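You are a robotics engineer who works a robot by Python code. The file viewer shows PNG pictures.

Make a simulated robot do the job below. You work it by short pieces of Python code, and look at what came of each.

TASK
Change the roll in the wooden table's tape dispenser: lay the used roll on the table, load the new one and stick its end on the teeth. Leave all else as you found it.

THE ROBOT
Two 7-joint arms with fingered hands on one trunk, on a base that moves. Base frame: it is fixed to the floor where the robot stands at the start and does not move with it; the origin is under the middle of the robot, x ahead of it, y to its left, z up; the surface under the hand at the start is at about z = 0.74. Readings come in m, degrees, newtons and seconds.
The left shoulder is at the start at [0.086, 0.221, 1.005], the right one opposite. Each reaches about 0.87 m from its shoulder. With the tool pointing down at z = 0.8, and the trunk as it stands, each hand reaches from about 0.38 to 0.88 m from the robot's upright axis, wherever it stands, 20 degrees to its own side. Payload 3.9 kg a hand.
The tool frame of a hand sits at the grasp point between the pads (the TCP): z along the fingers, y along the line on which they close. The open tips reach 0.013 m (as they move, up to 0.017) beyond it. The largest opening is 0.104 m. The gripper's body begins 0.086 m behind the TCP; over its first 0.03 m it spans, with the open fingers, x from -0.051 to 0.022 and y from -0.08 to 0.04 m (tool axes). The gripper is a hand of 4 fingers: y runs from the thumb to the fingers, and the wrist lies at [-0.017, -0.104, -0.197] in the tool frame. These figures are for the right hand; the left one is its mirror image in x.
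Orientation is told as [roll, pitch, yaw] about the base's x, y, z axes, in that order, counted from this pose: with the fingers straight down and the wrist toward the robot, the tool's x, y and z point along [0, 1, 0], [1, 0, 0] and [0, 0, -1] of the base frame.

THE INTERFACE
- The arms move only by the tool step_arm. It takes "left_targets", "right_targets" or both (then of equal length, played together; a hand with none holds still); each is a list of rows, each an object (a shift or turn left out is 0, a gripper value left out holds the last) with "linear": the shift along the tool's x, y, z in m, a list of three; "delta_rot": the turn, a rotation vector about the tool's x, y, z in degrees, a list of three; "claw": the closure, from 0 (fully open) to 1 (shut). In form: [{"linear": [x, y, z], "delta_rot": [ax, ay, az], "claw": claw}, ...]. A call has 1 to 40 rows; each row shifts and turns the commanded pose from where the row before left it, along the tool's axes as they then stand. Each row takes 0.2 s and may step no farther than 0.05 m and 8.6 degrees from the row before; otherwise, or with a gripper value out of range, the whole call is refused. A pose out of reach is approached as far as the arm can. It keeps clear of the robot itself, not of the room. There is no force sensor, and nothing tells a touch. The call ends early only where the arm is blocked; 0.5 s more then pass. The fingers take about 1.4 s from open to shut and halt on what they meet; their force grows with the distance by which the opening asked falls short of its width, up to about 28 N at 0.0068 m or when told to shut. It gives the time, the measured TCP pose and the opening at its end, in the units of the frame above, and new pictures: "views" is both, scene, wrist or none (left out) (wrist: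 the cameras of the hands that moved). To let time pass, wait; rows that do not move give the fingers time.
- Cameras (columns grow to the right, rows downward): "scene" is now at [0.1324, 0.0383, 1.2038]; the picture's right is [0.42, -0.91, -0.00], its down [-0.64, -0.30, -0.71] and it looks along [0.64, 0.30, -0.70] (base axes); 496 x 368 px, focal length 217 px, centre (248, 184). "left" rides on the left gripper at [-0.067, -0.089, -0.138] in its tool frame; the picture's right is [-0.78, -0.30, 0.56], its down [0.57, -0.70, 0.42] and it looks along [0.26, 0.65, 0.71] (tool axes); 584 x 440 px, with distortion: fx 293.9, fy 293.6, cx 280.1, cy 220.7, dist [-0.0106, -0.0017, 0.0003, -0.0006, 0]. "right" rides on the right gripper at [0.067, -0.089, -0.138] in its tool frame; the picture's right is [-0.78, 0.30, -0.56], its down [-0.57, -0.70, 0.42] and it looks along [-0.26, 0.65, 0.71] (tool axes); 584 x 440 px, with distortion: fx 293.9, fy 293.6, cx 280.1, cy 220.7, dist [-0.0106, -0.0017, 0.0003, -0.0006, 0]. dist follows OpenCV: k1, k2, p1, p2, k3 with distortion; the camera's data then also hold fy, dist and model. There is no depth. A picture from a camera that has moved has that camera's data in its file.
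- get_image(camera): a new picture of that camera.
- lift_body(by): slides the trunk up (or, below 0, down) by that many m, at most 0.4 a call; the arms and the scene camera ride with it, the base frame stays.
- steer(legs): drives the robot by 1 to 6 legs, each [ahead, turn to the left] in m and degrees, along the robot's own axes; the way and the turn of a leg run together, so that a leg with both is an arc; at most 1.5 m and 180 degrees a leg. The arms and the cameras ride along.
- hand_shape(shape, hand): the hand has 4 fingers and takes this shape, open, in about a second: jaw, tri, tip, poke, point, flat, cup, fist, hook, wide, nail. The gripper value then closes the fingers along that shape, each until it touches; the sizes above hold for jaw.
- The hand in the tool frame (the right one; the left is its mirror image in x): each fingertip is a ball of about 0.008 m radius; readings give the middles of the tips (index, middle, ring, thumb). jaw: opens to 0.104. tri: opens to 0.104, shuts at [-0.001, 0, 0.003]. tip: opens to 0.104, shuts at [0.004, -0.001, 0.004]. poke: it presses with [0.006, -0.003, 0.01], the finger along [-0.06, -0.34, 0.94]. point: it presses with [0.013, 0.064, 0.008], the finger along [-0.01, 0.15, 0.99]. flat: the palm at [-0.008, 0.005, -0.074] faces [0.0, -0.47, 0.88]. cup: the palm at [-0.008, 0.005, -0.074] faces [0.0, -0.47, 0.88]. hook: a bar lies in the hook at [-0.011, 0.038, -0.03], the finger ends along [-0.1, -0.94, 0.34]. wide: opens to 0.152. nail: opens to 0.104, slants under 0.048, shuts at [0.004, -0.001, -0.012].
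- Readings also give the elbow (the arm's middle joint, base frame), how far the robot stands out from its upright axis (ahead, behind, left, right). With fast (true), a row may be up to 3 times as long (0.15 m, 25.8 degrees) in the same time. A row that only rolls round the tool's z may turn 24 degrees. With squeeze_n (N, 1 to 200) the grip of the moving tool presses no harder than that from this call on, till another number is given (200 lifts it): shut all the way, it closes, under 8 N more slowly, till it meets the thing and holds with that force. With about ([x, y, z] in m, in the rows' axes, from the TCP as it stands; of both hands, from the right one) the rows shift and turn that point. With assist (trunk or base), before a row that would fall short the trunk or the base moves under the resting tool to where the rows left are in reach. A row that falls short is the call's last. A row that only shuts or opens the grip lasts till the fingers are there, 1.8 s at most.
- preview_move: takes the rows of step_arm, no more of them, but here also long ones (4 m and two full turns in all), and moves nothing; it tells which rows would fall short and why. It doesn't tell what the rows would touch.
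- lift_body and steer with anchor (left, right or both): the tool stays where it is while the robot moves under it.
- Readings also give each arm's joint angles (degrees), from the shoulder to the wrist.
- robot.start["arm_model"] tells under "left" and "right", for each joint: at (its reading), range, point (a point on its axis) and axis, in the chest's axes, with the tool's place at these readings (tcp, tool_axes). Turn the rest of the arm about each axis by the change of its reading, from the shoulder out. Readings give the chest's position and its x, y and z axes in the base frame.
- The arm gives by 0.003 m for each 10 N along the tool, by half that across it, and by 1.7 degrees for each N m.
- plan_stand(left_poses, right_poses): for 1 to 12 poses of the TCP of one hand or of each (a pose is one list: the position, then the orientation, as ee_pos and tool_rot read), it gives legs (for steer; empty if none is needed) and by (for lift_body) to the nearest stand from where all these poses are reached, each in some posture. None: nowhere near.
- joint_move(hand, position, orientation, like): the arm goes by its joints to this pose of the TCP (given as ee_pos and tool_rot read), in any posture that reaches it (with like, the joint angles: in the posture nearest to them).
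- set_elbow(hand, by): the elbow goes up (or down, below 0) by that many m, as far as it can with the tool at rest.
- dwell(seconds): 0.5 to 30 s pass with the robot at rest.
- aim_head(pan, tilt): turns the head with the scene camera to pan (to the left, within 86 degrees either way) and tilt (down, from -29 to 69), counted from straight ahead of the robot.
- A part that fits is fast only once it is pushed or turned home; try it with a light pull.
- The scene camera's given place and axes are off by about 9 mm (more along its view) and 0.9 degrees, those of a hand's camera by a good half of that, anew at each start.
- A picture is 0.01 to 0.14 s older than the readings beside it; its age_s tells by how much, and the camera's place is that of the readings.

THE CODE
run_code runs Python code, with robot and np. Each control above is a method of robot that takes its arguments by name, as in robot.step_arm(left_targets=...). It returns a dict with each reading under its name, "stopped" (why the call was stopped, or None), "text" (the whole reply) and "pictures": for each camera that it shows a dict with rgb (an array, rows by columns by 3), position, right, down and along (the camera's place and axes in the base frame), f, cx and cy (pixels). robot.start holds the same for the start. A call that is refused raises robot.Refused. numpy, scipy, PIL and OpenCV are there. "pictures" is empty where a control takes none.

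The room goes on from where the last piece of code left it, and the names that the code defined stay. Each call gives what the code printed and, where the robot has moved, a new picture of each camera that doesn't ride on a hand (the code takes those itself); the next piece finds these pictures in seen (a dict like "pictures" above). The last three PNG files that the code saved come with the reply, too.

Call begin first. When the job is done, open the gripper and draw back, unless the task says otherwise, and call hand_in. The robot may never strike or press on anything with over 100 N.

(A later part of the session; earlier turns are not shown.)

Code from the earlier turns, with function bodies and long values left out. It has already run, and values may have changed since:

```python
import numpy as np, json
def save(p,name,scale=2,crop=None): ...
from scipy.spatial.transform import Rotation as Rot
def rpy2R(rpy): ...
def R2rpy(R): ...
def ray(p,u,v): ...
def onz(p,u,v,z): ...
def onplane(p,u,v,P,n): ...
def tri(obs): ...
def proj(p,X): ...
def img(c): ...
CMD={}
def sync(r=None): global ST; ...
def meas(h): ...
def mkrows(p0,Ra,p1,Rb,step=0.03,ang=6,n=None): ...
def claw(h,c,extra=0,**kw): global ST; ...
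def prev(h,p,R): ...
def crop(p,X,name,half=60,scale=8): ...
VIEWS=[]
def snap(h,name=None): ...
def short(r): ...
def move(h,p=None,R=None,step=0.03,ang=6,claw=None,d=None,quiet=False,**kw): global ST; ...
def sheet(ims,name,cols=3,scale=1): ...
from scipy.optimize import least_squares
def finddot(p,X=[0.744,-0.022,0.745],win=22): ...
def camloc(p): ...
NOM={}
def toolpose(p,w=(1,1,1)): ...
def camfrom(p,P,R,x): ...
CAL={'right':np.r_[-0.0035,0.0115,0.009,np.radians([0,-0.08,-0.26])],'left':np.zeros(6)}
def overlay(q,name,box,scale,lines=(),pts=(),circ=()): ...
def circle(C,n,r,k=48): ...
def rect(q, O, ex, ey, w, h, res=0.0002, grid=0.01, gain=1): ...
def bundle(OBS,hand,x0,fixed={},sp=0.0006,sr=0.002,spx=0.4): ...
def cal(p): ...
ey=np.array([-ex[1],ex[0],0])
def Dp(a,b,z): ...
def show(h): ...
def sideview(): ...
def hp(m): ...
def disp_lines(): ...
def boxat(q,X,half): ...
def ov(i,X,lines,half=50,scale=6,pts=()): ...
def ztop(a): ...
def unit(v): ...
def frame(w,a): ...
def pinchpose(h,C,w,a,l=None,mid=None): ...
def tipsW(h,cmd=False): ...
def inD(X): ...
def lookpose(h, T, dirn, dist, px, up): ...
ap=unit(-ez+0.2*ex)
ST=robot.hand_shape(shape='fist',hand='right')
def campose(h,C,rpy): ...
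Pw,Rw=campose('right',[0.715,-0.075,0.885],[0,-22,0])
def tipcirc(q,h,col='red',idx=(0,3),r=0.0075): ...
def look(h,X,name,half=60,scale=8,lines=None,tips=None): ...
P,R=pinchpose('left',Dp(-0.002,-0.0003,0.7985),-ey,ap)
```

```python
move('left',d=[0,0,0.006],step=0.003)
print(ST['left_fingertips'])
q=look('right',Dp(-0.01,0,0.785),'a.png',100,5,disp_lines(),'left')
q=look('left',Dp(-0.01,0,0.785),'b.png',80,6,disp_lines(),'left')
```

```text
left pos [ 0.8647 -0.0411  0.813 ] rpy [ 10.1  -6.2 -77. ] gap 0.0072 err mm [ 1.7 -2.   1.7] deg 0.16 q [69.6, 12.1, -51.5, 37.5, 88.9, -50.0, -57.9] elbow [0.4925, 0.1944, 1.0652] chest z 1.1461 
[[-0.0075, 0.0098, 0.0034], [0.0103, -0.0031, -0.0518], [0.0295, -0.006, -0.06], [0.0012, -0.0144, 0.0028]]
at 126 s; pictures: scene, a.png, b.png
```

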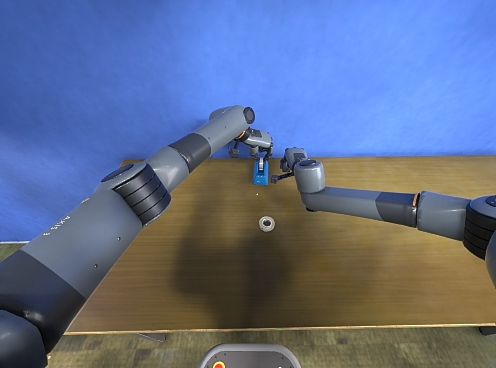

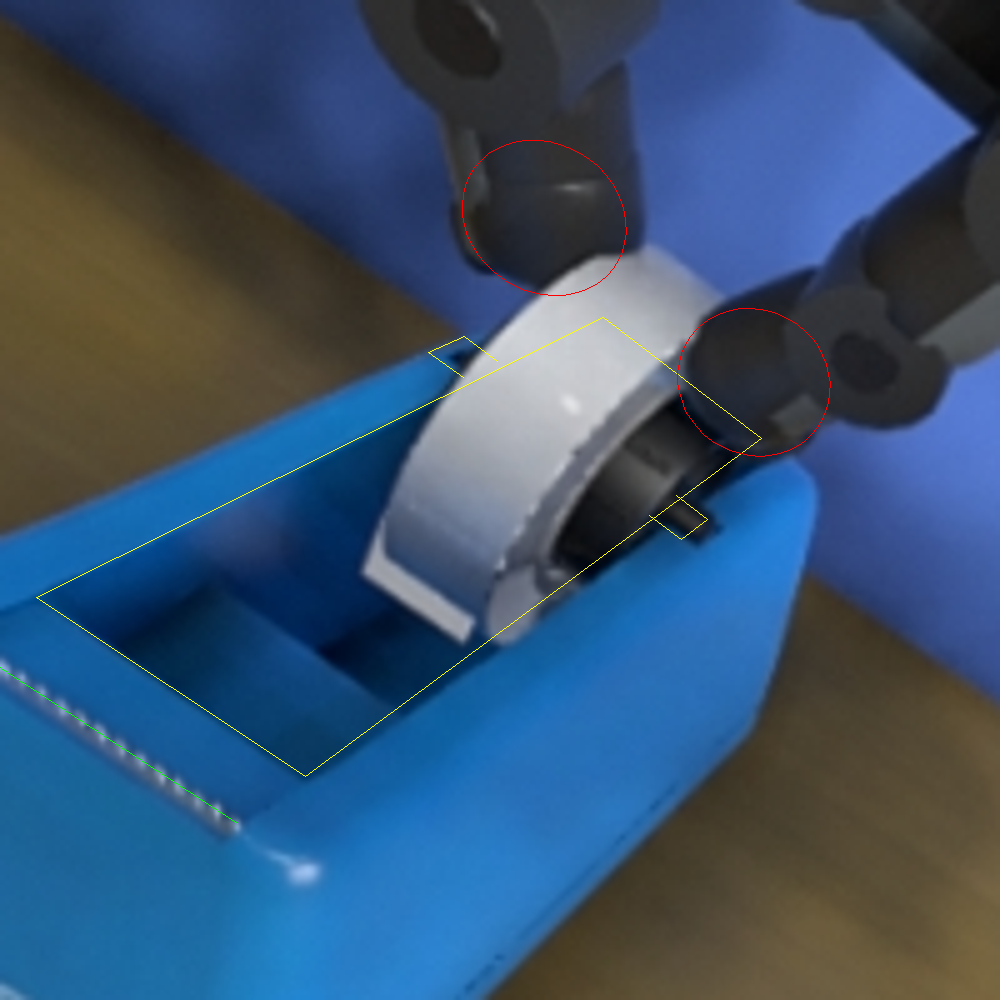

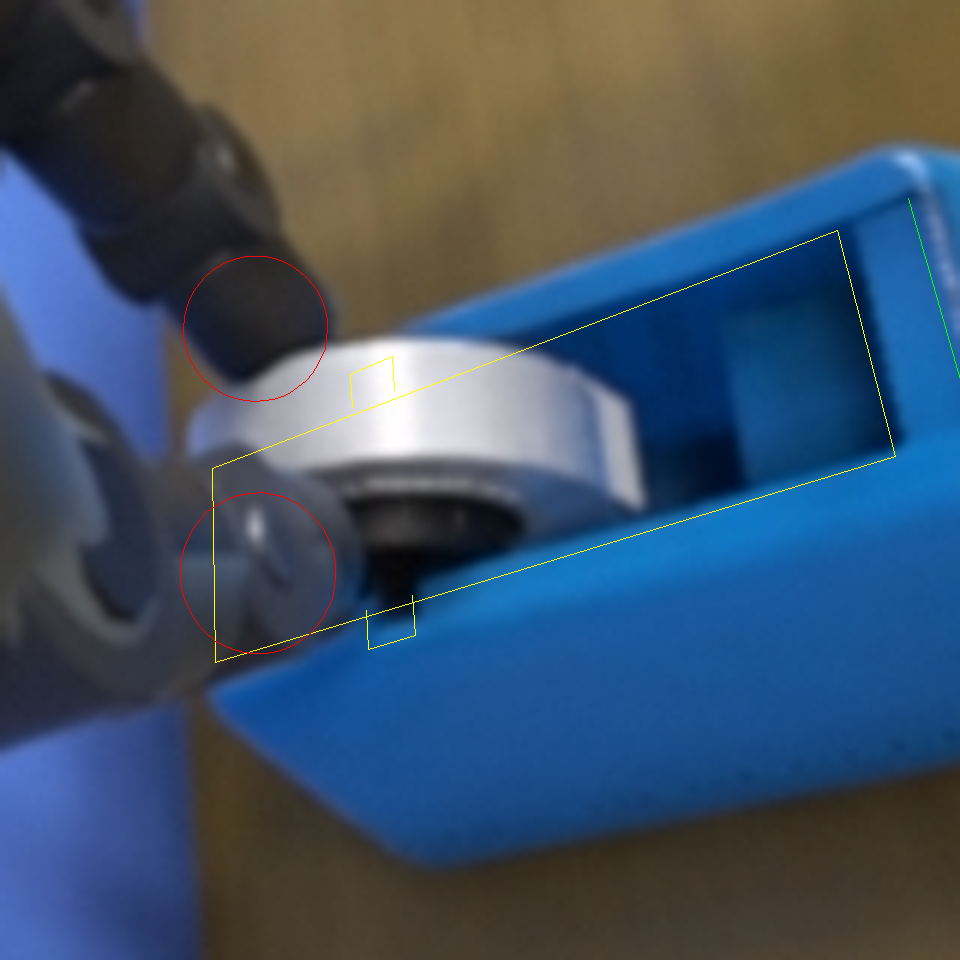

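```python
move('left',d=[0,0,0.012],step=0.004)
print(ST['left_fingertips'])
move('left',d=[0,0,0.016],step=0.004)
print(ST['left_fingertips'])
X=tipsW('left')[[0,3]].mean(0)-[0,0,0.015]
q=look('right',X,'a.png',70,7,disp_lines(),'left')
q=look('left',X,'b.png',70,7,disp_lines(),'left')
```

```text
left pos [ 0.8646 -0.0397  0.8249] rpy [ 10.1  -6.2 -76.9] gap 0.0072 err mm [ 1.6 -0.6  1.6] deg 0.22 q [69.3, 13.9, -51.8, 41.2, 87.9, -50.6, -55.2] elbow [0.493, 0.2062, 1.0674] chest z 1.1461 
[[-0.0075, 0.0098, 0.0034], [0.0103, -0.0031, -0.0518], [0.0295, -0.006, -0.06], [0.0012, -0.0144, 0.0028]]
left pos [ 0.8648 -0.0408  0.8408] rpy [ 10.1  -6.2 -77. ] gap 0.0065 err mm [ 1.8 -1.7  1.5] deg 0.16 q [69.7, 15.3, -51.6, 43.8, 87.2, -51.7, -53.0] elbow [0.4957, 0.2073, 1.0713] chest z 1.1461 
[[-0.0075, 0.0098, 0.0034], [0.0103, -0.0031, -0.0518], [0.0295, -0.006, -0.06], [0.0016, -0.0139, 0.0031]]
at 128 s; pictures: scene, a.png, b.png
```

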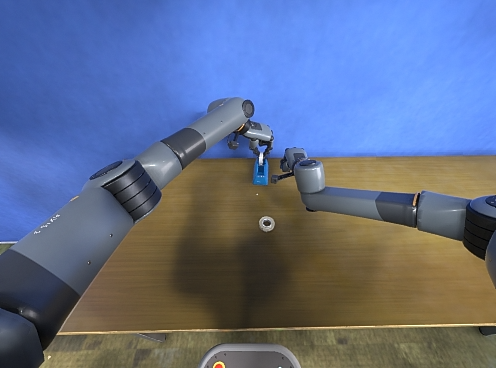

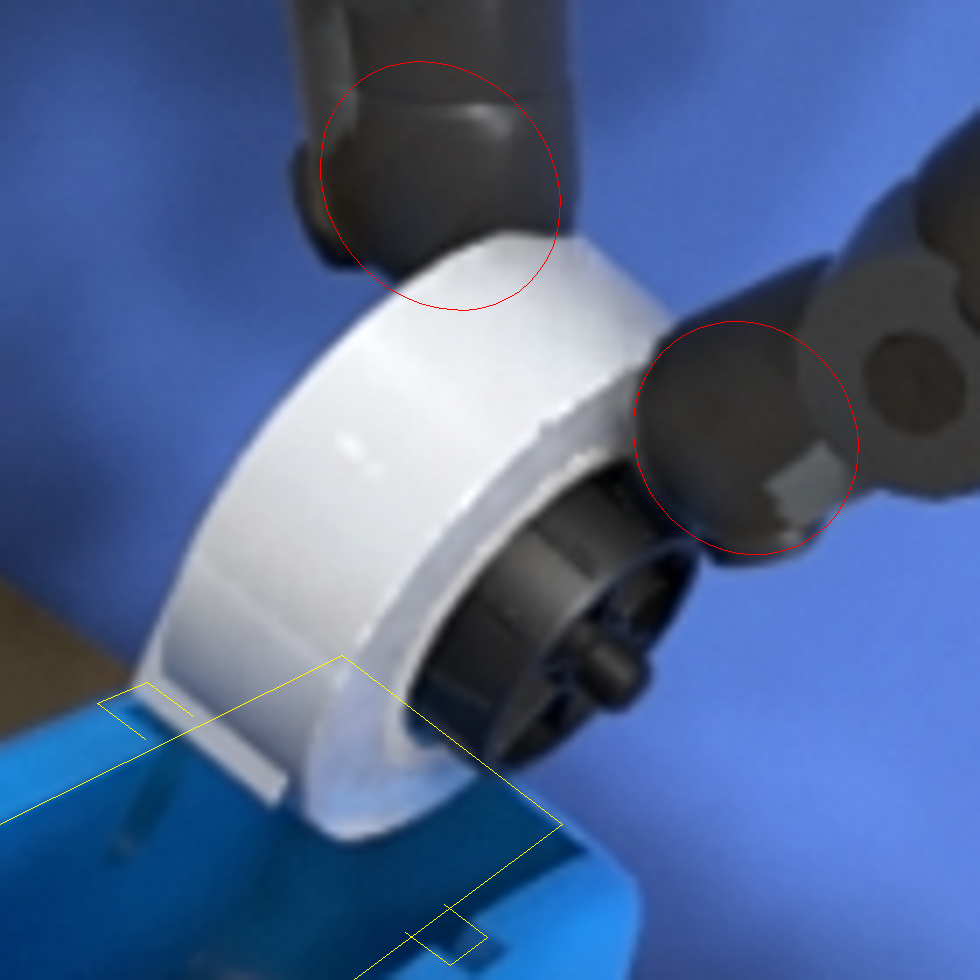

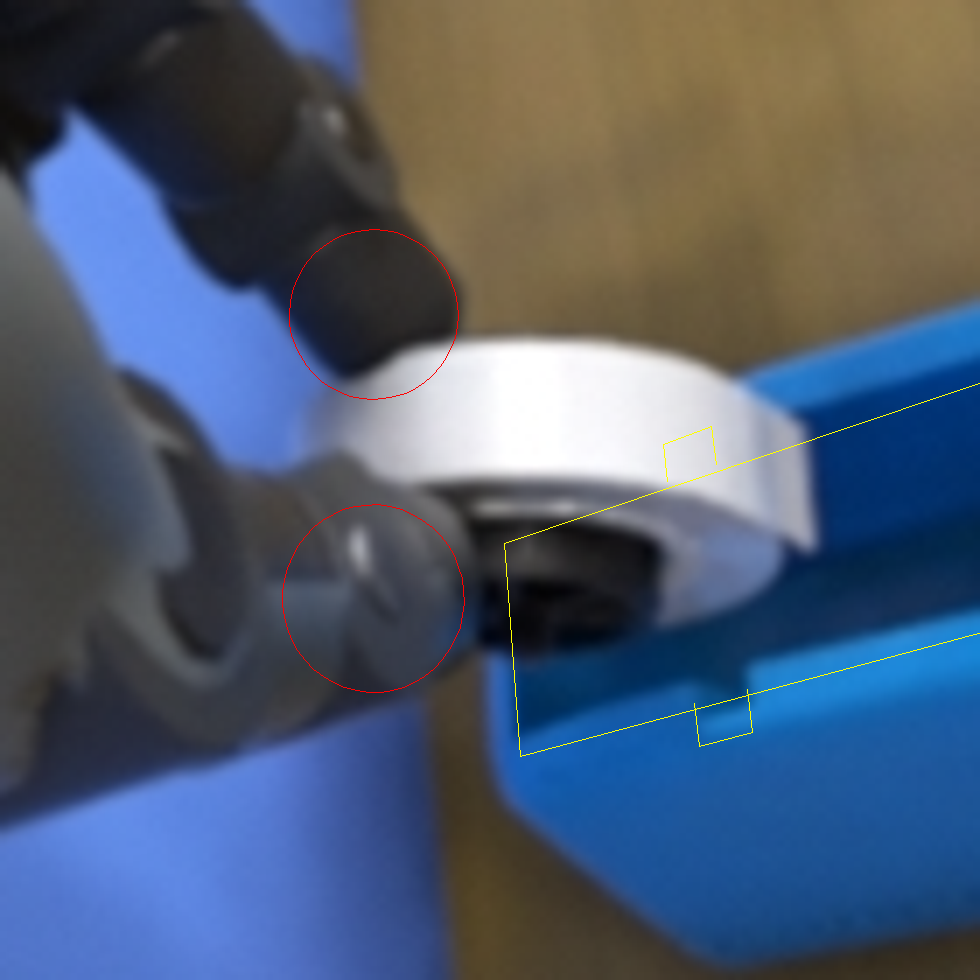

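```python
move('left',d=[0,0,0.008],step=0.004,quiet=True)
move('left',d=[-0.02,0.08,0.0],step=0.012,quiet=True)
Pl,Rl_=CMD['left']
move('left',[0.72,0.06,0.80],step=0.015)
print(ST['left_fingertips'],tipsW('left')[[0,3]])
X=tipsW('left')[[0,3]].mean(0)-[0,0,0.018]
q=look('left',X,'b.png',70,7,None,'left')
# right camera: look at the roll's right face
Pw,Rw=campose('right',[0.66,-0.06,0.875],[25,0,35]);print(Pw)
prev('right',Pw,Rw)
```

```text
left pos [0.7208 0.0594 0.8013] rpy [ 10.2  -6.2 -76.9] gap 0.0083 err mm [ 0.8 -0.6  1.3] deg 0.29 q [42.2, 48.5, -53.3, 101.0, 73.9, -45.6, -31.5] elbow [0.4008, 0.4011, 1.0168] chest z 1.1475 
[[-0.0069, 0.0091, 0.0043], [0.0103, -0.0031, -0.0518], [0.0295, -0.006, -0.06], [0.0013, -0.0144, 0.0026]] [[0.7171 0.0486 0.7969]
 [0.7193 0.0735 0.7974]]
[ 0.7239 -0.018   0.7312]
every row is in reach
right fingertips at the last pose, as now bent (base frame): [[0.728, -0.033, 0.784], [0.736, -0.048, 0.777], [0.745, -0.066, 0.774], [0.73, 0.002, 0.757]]
at 133 s; pictures: scene, b.png
```

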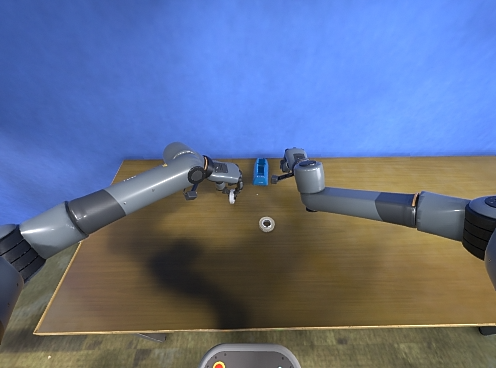

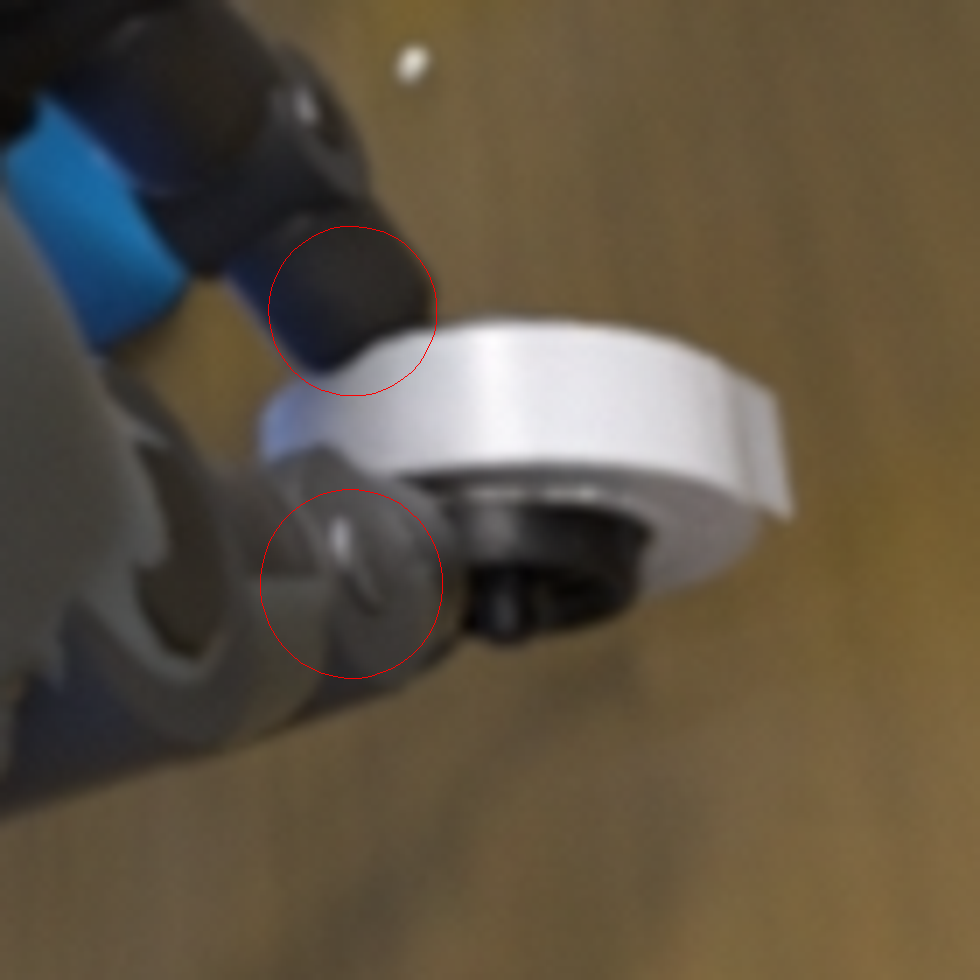

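```python
move('right',d=[-0.03,-0.03,0.07],step=0.02,quiet=True)
move('right',[0.70,-0.16,0.88],[20,0,0])
ST=robot.hand_shape(shape='tri',hand='right')
TRI={}
for cw in [0.0,0.45,0.6,0.78,0.88,0.45]:
    claw('right',cw,extra=1,squeeze_n=6);TRI[cw]=np.array(ST['right_fingertips'])
print(ST['left_finger_gap'],ST['left_fingertips'])
p=snap('right','a.png')
```

```text
right pos [ 0.7014 -0.1607  0.8792] rpy [20.2  0.   0. ] gap 0.0 err mm [ 1.4 -0.7 -0.8] deg 0.2 q [63.0, 80.8, -84.6, 122.7, 40.9, -35.4, 89.6] elbow [0.3578, -0.4756, 1.1666] chest z 1.149 
right gap 0.0943 tips [[0.0117, 0.0584, 0.0031], [-0.0114, 0.0603, 0.004], [-0.0301, -0.0065, -0.0538], [-0.0003, -0.06, 0.001]] None
right gap 0.0569 tips [[0.0106, 0.0373, 0.0042], [-0.0113, 0.0368, 0.0036], [-0.0303, -0.0074, -0.0553], [0.0005, -0.0377, 0.0027]] None
right gap 0.0418 tips [[0.0085, 0.0282, 0.0038], [-0.0107, 0.0285, 0.0043], [-0.0301, -0.007, -0.0538], [0.0001, -0.0288, 0.0031]] None
right gap 0.0214 tips [[0.0076, 0.019, 0.0048], [-0.0113, 0.0191, 0.004], [-0.0301, -0.007, -0.0538], [-0.0002, -0.0205, 0.0026]] None
right gap 0.0139 tips [[0.0083, 0.0154, 0.0042], [-0.011, 0.0144, 0.0042], [-0.0301, -0.007, -0.0538], [-0.0003, -0.0133, 0.0023]] None
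right gap 0.0552 tips [[0.0103, 0.0363, 0.004], [-0.0108, 0.036, 0.004], [-0.0301, -0.007, -0.0538], [-0.0005, -0.0368, 0.0028]] None
0.0078 [[-0.0077, 0.0088, 0.0042], [0.0103, -0.0031, -0.0518], [0.0295, -0.006, -0.06], [0.0018, -0.0138, 0.0032]]
at 145 s; pictures: scene, a.png
```

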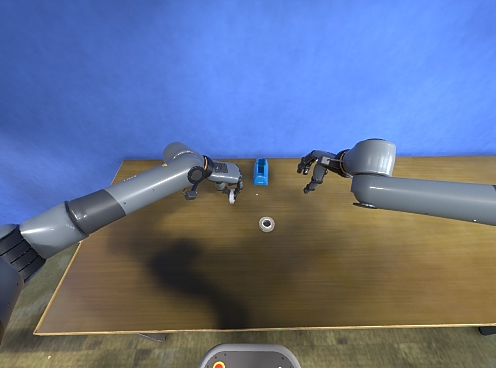

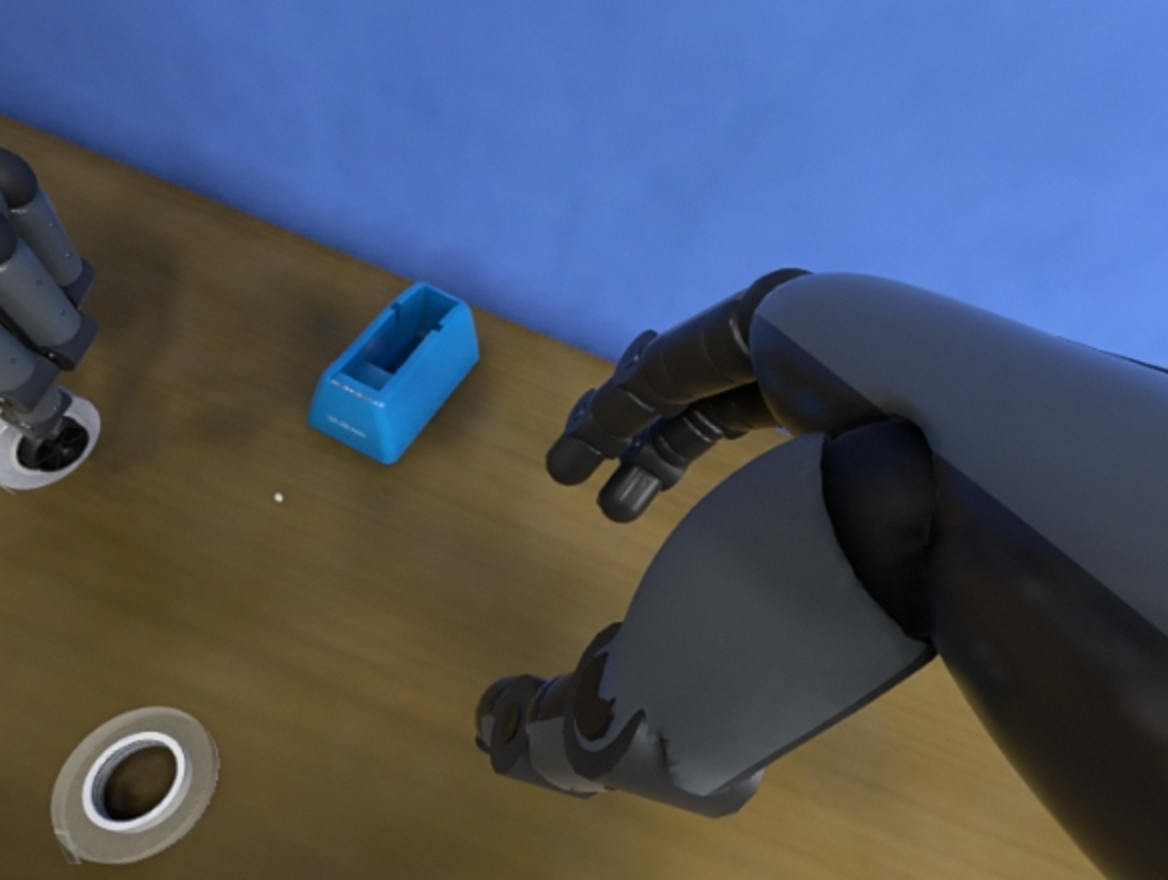

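```python
def rotabout(h,C,axis,deg,d=(0,0,0)):
    P,R=CMD[h];Q=Rot.from_rotvec(unit(axis)*np.radians(deg)).as_matrix()
    return np.array(C)+Q@(P-np.array(C))+np.array(d),Q@R
C0=tipsW('left',True)[[0,3]].mean(0)-[0,0,0.0195];print(C0)
P,R=rotabout('left',C0,[1,0,0],-40,[0,0,0])
prev('left',P,R)
P1,R1=rotabout('left',C0,[1,0,0],-20,[0,0,0])
move('left',P1,R1,ang=3)
move('left',P,R,ang=3)
print(ST['left_fingertips'])
q=look('left',C0,'b.png',70,7,None,'left')
move('right',C0+np.array([0,-0.77,0.64])*0.10,[45,0,0],step=0.02)
q=look('right',C0,'a.png',60,8,None,'left')
```

```text
[0.7173 0.0615 0.7761]
every row is in reach
left fingertips at the last pose, as now bent (base frame): [[0.716, 0.064, 0.8], [0.721, 0.116, 0.831], [0.737, 0.129, 0.834], [0.719, 0.083, 0.784]]
left pos [0.7221 0.067  0.7996] rpy [  5.2 -25.9 -75.4] gap 0.0078 err mm [ 2.1 -1.3  0.5] deg 0.48 q [32.5, 47.8, -40.9, 95.3, 102.3, -40.4, -58.2] elbow [0.3698, 0.4074, 0.9885] chest z 1.1461 
left pos [0.7215 0.0744 0.7957] rpy [ -1.4 -44.9 -72. ] gap 0.0078 err mm [ 1.5 -1.3  0.3] deg 0.27 q [24.0, 36.8, -24.7, 81.2, 122.6, -52.7, -82.5] elbow [0.3453, 0.3749, 0.9427] chest z 1.1461 
[[-0.0077, 0.0088, 0.0042], [0.0103, -0.0031, -0.0518], [0.0295, -0.006, -0.06], [0.0018, -0.0138, 0.0032]]
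right pos [ 0.7162 -0.0145  0.8396] rpy [44.8  0.2 -0.1] gap 0.0552 err mm [-1.1  1.  -0.5] deg 0.3 q [45.7, 56.8, -72.8, 107.5, 21.5, -23.9, 108.6] elbow [0.3925, -0.4233, 1.0445] chest z 1.1475
at 151 s; pictures: scene, b.png, a.png
```

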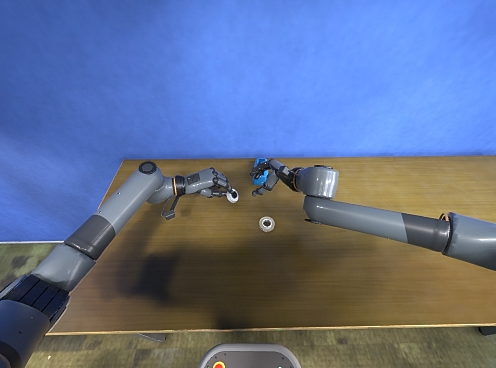

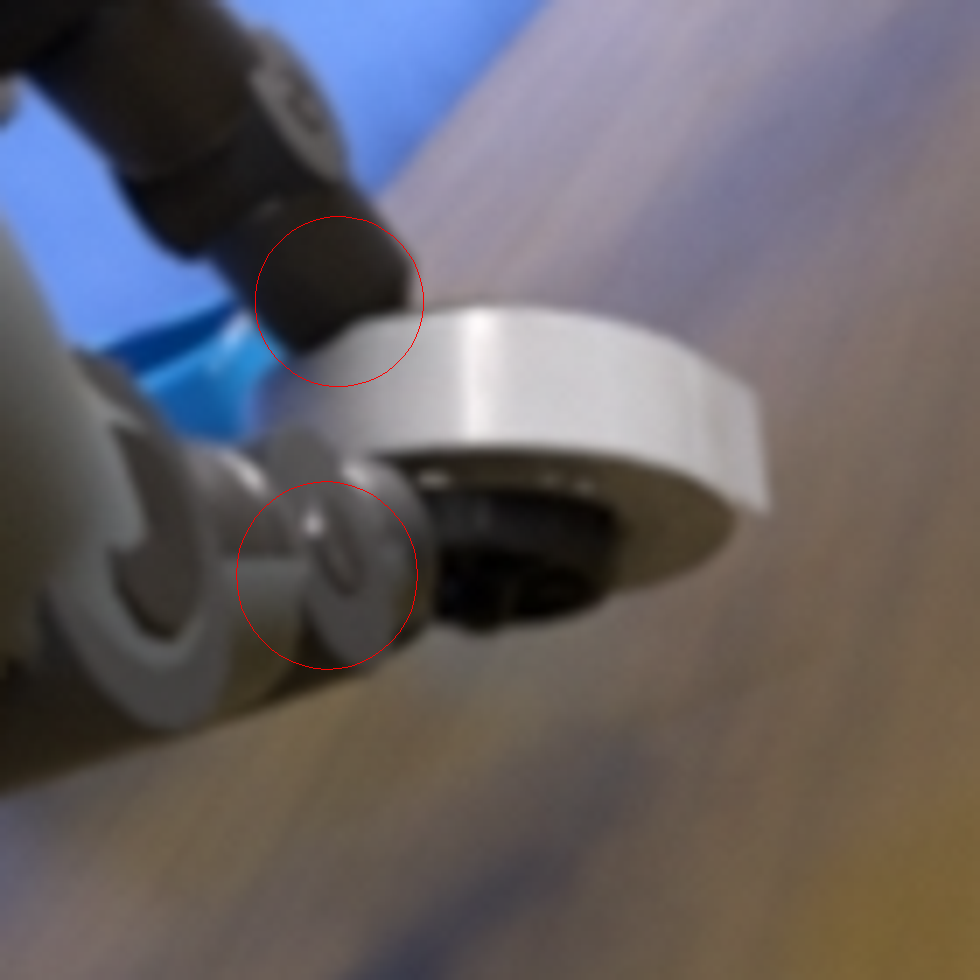

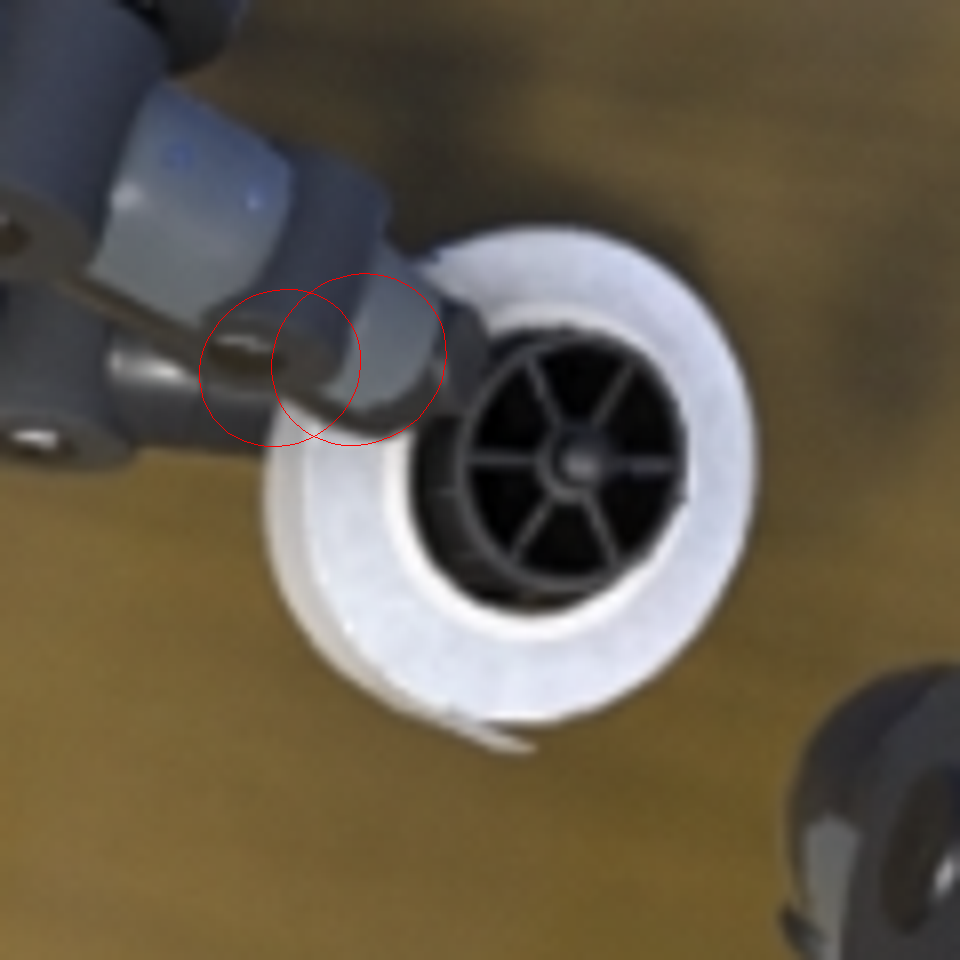

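```python
def unbox(box,scale,pts): return np.array(pts,float)/scale+np.array(box[:2])-0.5
def n_from(n0,ab):
    F=frame(n0,[0.31,0.52,0.8]);return unit(n0+ab[0]*F[:,0]+ab[1]*F[:,2])
def circdist(q,C,n,r,uv):
    if r==0: return (proj(q,C)[0]-uv).ravel()
    c=proj(q,circle(C,n,r,180));a=c[:-1];b=c[1:];out=[]
    for p in uv:
        t=np.clip(((p-a)*(b-a)).sum(1)/((b-a)**2).sum(1),0,1);f=a+t[:,None]*(b-a);dd=np.linalg.norm(f-p,axis=1);j=dd.argmin()
        e=(b-a)[j];out.append(dd[j]*np.sign(e[0]*(p-f[j])[1]-e[1]*(p-f[j])[0]))
    return np.array(out)
def fitcirc(obs,C0,n0,par={},sC=0.01,sn=0.3):
    # obs: (q,uv,offset,radius); offset/radius may be names in par
    keys=list(par);n0=unit(n0)
    def val(v,x): return x[5+keys.index(v)] if isinstance(v,str) else v
    def res(x):
        n=n_from(n0,x[3:5]);o=[circdist(q,x[:3]+n*val(off,x),n,val(r,x),uv)/0.4 for q,uv,off,r in obs]
        return np.concatenate(o+[(x[:3]-C0)/sC,x[3:5]/sn,(x[5:]-np.array([par[k] for k in keys]))/0.005])
    s=least_squares(res,np.r_[C0,0,0,[par[k] for k in keys]],x_scale=np.r_[[0.001]*3,0.03,0.03,[0.001]*len(keys)],loss='soft_l1')
    n=n_from(n0,s.x[3:5]);sd=np.sqrt(np.diag(np.linalg.inv(s.jac.T@s.jac)))
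    print('C',s.x[:3],'n',n,{k:round(float(s.x[5+i]),4) for i,k in enumerate(keys)},'rms px',round(0.4*np.sqrt(np.mean(s.fun**2)),2),'sd mm',np.round(sd[:3]*1000,1),'deg',np.round(np.degrees(sd[3:5]),1))
    return s.x[:3],n,dict(zip(keys,s.x[5:]))
qr=cal(VIEWS[-1]);ql=cal(VIEWS[-2]);br=boxat(qr,C0,60);bl=boxat(ql,C0,70)
obs=[(qr,unbox(br,8,[(545,224),(680,275),(757,460),(700,630),(600,705),(520,722),(350,630),(305,500)]),0.006,'r'),
(qr,unbox(br,8,[(265,500),(310,630),(380,695)]),-0.006,'r'),(qr,unbox(br,8,[(458,460),(575,592),(686,460),(580,337)]),'h','rh'),
(qr,unbox(br,8,[(412,470),(520,615),(440,565),(550,327)]),0.006,'ri'),
(qr,unbox(br,8,[(582,463)]),'pin',0),
(ql,unbox(bl,7,[(400,455),(550,450),(690,480),(738,520),(690,575)]),-0.006,'r'),(ql,unbox(bl,7,[(380,318),(500,305),(620,320),(700,355)]),0.006,'r')]
Cu,nu,pu=fitcirc(obs,C0,[0,-0.77,0.64],dict(r=0.022,h=0.011,rh=0.012,ri=0.0128,pin=0.015))
L=[(circle(Cu+nu*o,nu,pu['r']),'red') for o in(0.006,-0.006)]+[(circle(Cu+nu*o,nu,pu['rh']),'orange') for o in(pu['h'],-pu['h'])]
sheet([ov(-1,C0,L,50,8),ov(-2,C0,L,50,8)],'a.png',2)
```

```text
C [0.7192 0.0579 0.7772] n [-0.1202 -0.7622  0.6361] {'r': 0.0225, 'h': 0.0129, 'rh': 0.0113, 'ri': 0.013, 'pin': 0.0145} rms px 0.26 sd mm [0.1 0.2 0.2] deg [0.6 0.5]
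at 151 s; pictures: a.png
```

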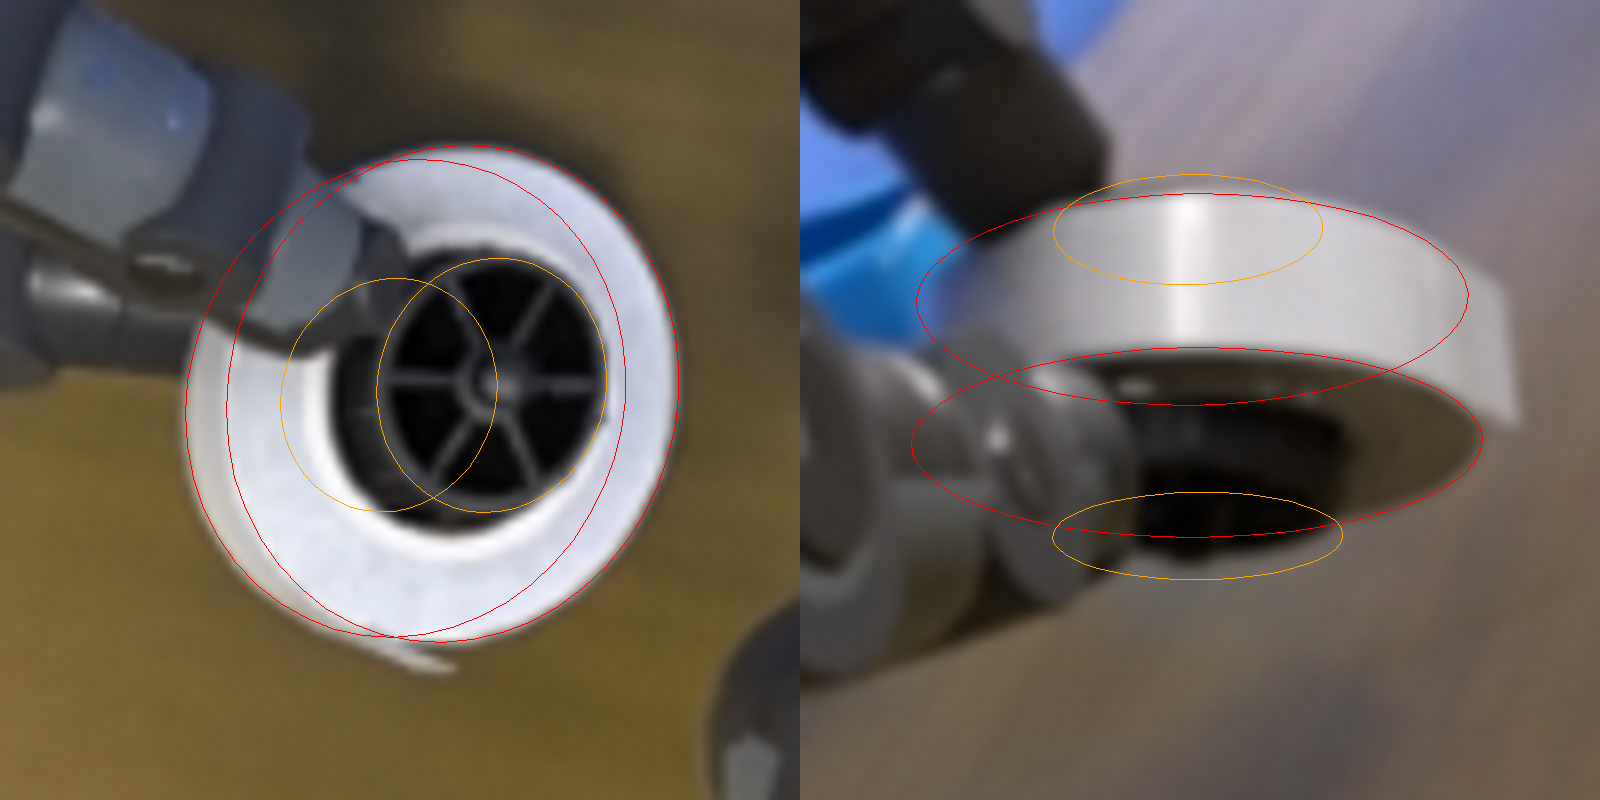

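```python
e1=unit(np.array([-1,0,0.])-nu*(-nu[0]));e2=np.cross(e1,nu)
print('e1',e1,'e2',e2)
for uv in [(400,695),(450,712),(535,748)]:
    X=onplane(qr,*unbox(br,8,[uv])[0],Cu+nu*0.006,nu)-Cu
    print(np.degrees(np.arctan2(X@e2,X@e1)),np.hypot(X@e1,X@e2))
X=tipsW('left')[0]-Cu;print('left index',np.degrees(np.arctan2(X@e2,X@e1)),np.hypot(X@e1,X@e2),X@nu)
```

```text
e1 [-0.9927  0.0923 -0.077 ] e2 [0.     0.6408 0.7677]
3.7188656981555224 0.023217683779266474
-8.69683559586476 0.02260011026774309
-29.957845488467175 0.024707313109507547
left index 85.90116064506596 0.021719749753210466 0.009545909527148304
at 151 s; pictures: none, as the robot has not moved
```

```python
th=np.radians(15);Rg=frame(-(np.cos(th)*e1+np.sin(th)*e2),-nu)
print(R2rpy(Rg))
Pg=Cu-Rg@np.array([-0.001,0.0005,0.0065])
prev('right',Pg,Rg)
move('right',Pg+nu*0.05,Rg,step=0.015)
move('right',Pg+nu*0.02,Rg,step=0.01)
def rollL(C,n,r,hub=None):
    L=[(circle(C+n*o,n,r),'red') for o in(0.006,-0.006)]
    if hub is not None: L+=[(circle(C+n*o,n,0.0113),'orange') for o in hub]
    return L
q=look('right',Cu,'a.png',90,5,rollL(Cu,nu,0.0225),'right')
q=look('left',Cu,'b.png',90,5,rollL(Cu,nu,0.0225),'right')
```

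```text
[ 50.1257   7.1394 -14.8921]
every row is in reach
right fingertips at the last pose, as now bent (base frame): [[0.755, 0.055, 0.783], [0.75, 0.042, 0.767], [0.697, -0.002, 0.795], [0.682, 0.067, 0.785]]
right pos [0.7112 0.016  0.8147] rpy [ 50.2   7.4 -15. ] gap 0.0552 err mm [-1.   0.4  0.7] deg 0.3 q [34.1, 44.8, -64.7, 105.5, 8.3, -37.1, 123.6] elbow [0.3744, -0.39, 0.9752] chest z 1.1475 
right pos [0.7157 0.0399 0.7946] rpy [ 50.2   7.2 -14.7] gap 0.0552 err mm [-0.1  1.5 -0.3] deg 0.21 q [33.9, 38.9, -65.4, 100.1, 5.5, -36.8, 123.4] elbow [0.3761, -0.3667, 0.9635] chest z 1.1475
at 153 s; pictures: scene, a.png, b.png
```

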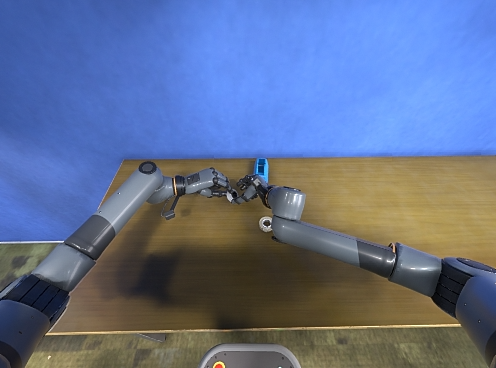

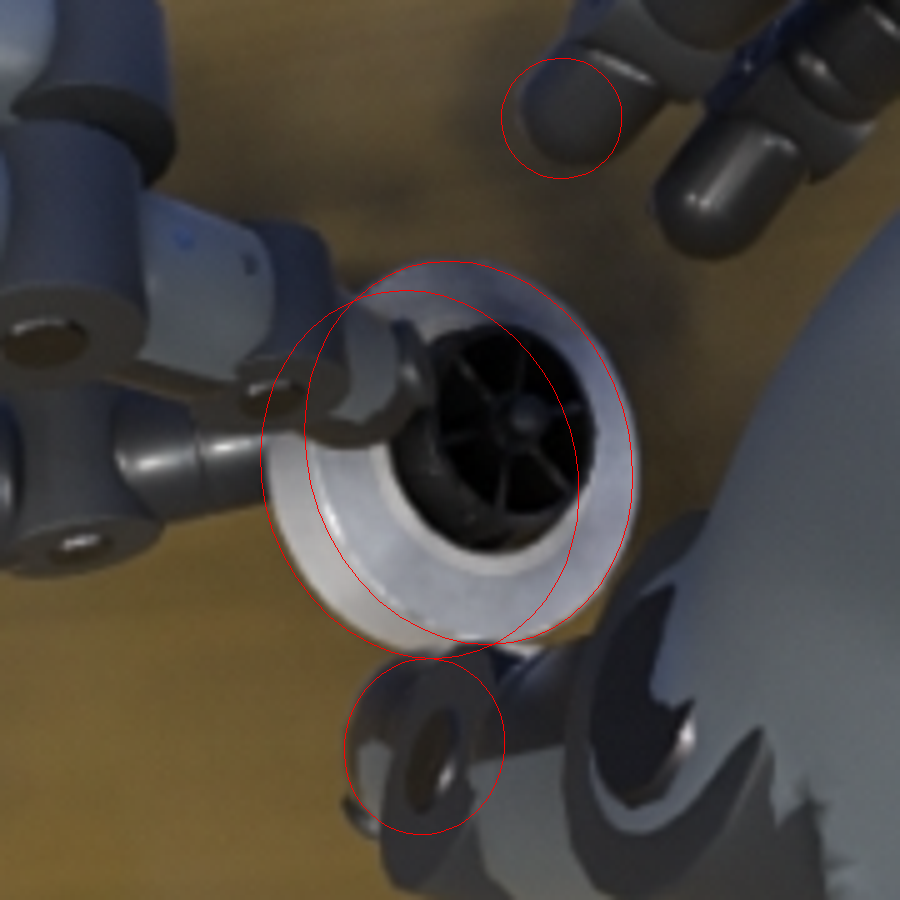

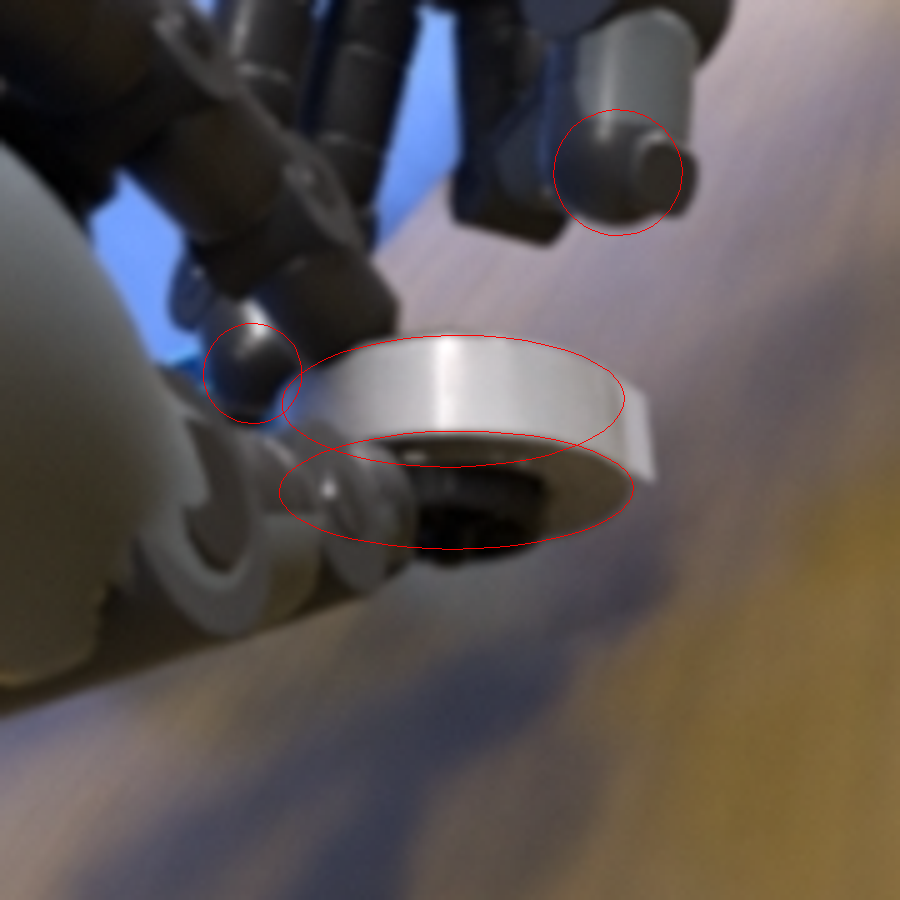

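```python
move('right',Pg-nu*0.0005,Rg,step=0.005)
claw('right',0.52,squeeze_n=6)
print((tipsW('right')-Cu)@np.array([e1,e2,nu]).T)
claw('right',1.0,extra=2,squeeze_n=6)
print((tipsW('right')-Cu)@np.array([e1,e2,nu]).T)
q=look('right',Cu,'a.png',90,5,rollL(Cu,nu,0.0225),'right')
q=look('left',Cu,'b.png',90,5,rollL(Cu,nu,0.0225),'right')
print(ST['left_finger_gap'])
```

```text
right pos [0.7178 0.0545 0.7802] rpy [ 50.2   7.3 -14.7] gap 0.0552 err mm [-0.4  0.4 -1.6] deg 0.25 q [34.4, 35.6, -66.4, 96.1, 3.5, -36.0, 124.6] elbow [0.3785, -0.352, 0.9584] chest z 1.1477 
right gap 0.049 tips [[0.0098, 0.033, 0.0056], [-0.0103, 0.033, 0.0038], [-0.0301, -0.007, -0.0538], [-0.0007, -0.0327, 0.0027]] None
[[-0.0336  0.0009 -0.0008]
 [-0.0284 -0.0185  0.001 ]
 [ 0.0151 -0.0274  0.0588]
 [ 0.0326  0.0078  0.0024]]
right gap 0.0378 tips [[0.0089, 0.0271, 0.0047], [-0.0117, 0.0262, 0.0035], [-0.0307, -0.0075, -0.0595], [0.0002, -0.0274, 0.0033]] None
[[-0.0277  0.0017  0.0001]
 [-0.0215 -0.018   0.0013]
 [ 0.0157 -0.0278  0.0644]
 [ 0.0272  0.0074  0.0017]]
0.0078
at 157 s; pictures: scene, a.png, b.png
```

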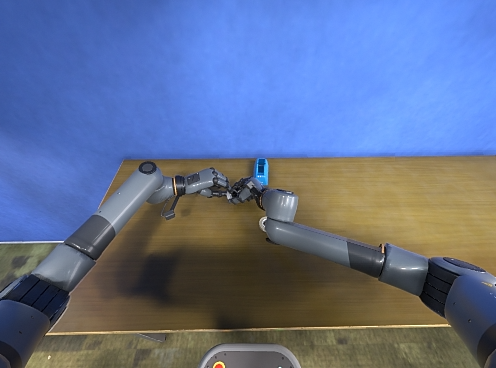

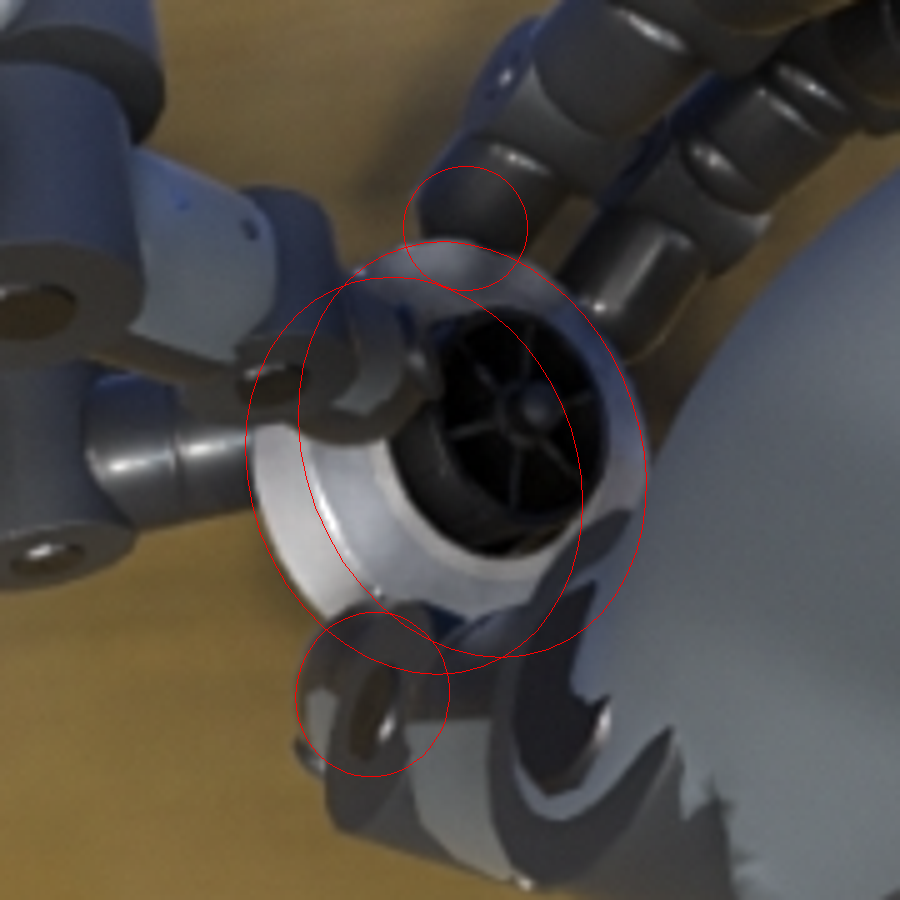

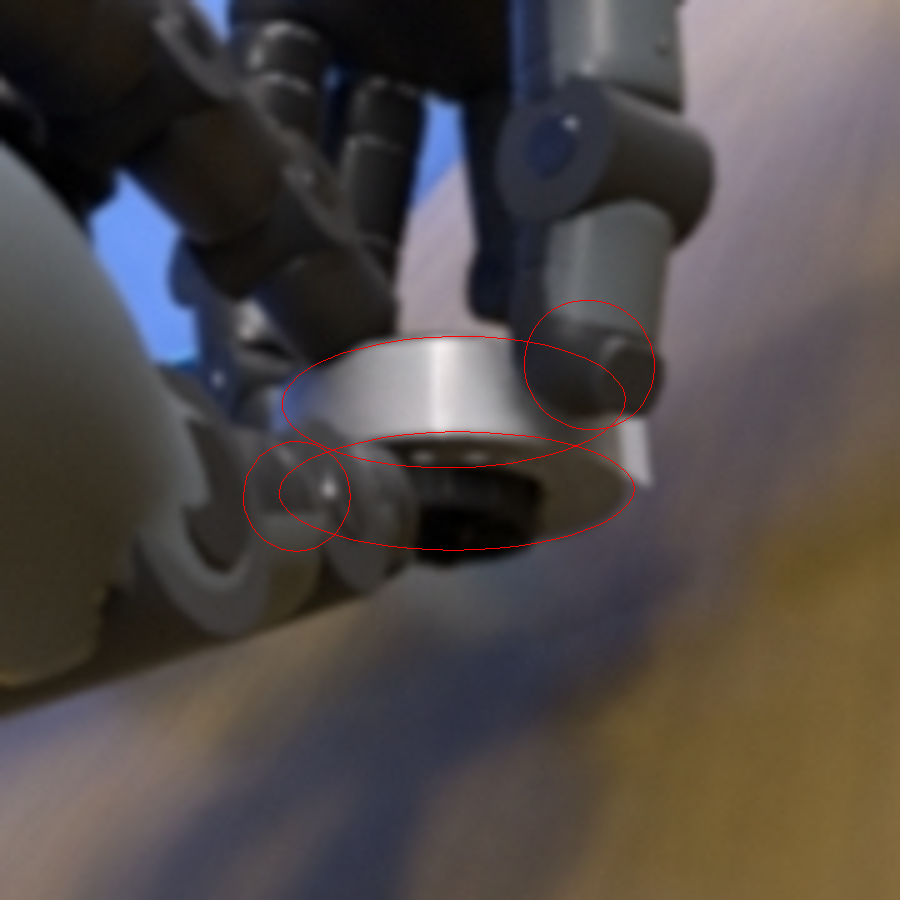

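```python
claw('left',0.76,extra=1)
move('left',d=e2*0.04,step=0.008)
move('left',d=[0,0.05,0.03],step=0.015)
print(ST['right_finger_gap'],ST['right_fingertips'])
q=look('right',Cu,'a.png',70,7,rollL(Cu,nu,0.0225),'right')
q=look('left',Cu,'b.png',60,8,rollL(Cu,nu,0.0225),'right')
```

```text
left gap 0.0239 tips [[-0.0078, 0.0193, 0.0041], [0.0104, -0.0027, -0.0457], [0.0303, -0.0068, -0.054], [-0.0004, -0.0214, 0.0031]] None
left pos [0.7203 0.1001 0.8273] rpy [ -1.4 -44.9 -72. ] gap 0.0239 err mm [ 0.3 -1.2  1.2] deg 0.27 q [23.8, 41.8, -23.1, 84.9, 125.0, -53.6, -79.6] elbow [0.3421, 0.3936, 0.9595] chest z 1.1473 
left pos [0.7204 0.1513 0.8573] rpy [ -1.4 -44.9 -72. ] gap 0.0239 err mm [ 0.4 -0.   1.2] deg 0.27 q [22.3, 46.6, -17.6, 85.7, 127.8, -59.0, -78.0] elbow [0.3334, 0.4168, 0.9732] chest z 1.1473 
0.0377 [[0.0089, 0.0271, 0.0047], [-0.0117, 0.0262, 0.0035], [-0.0301, -0.0042, -0.0641], [0.0002, -0.0274, 0.0033]]
at 161 s; pictures: scene, a.png, b.png
```

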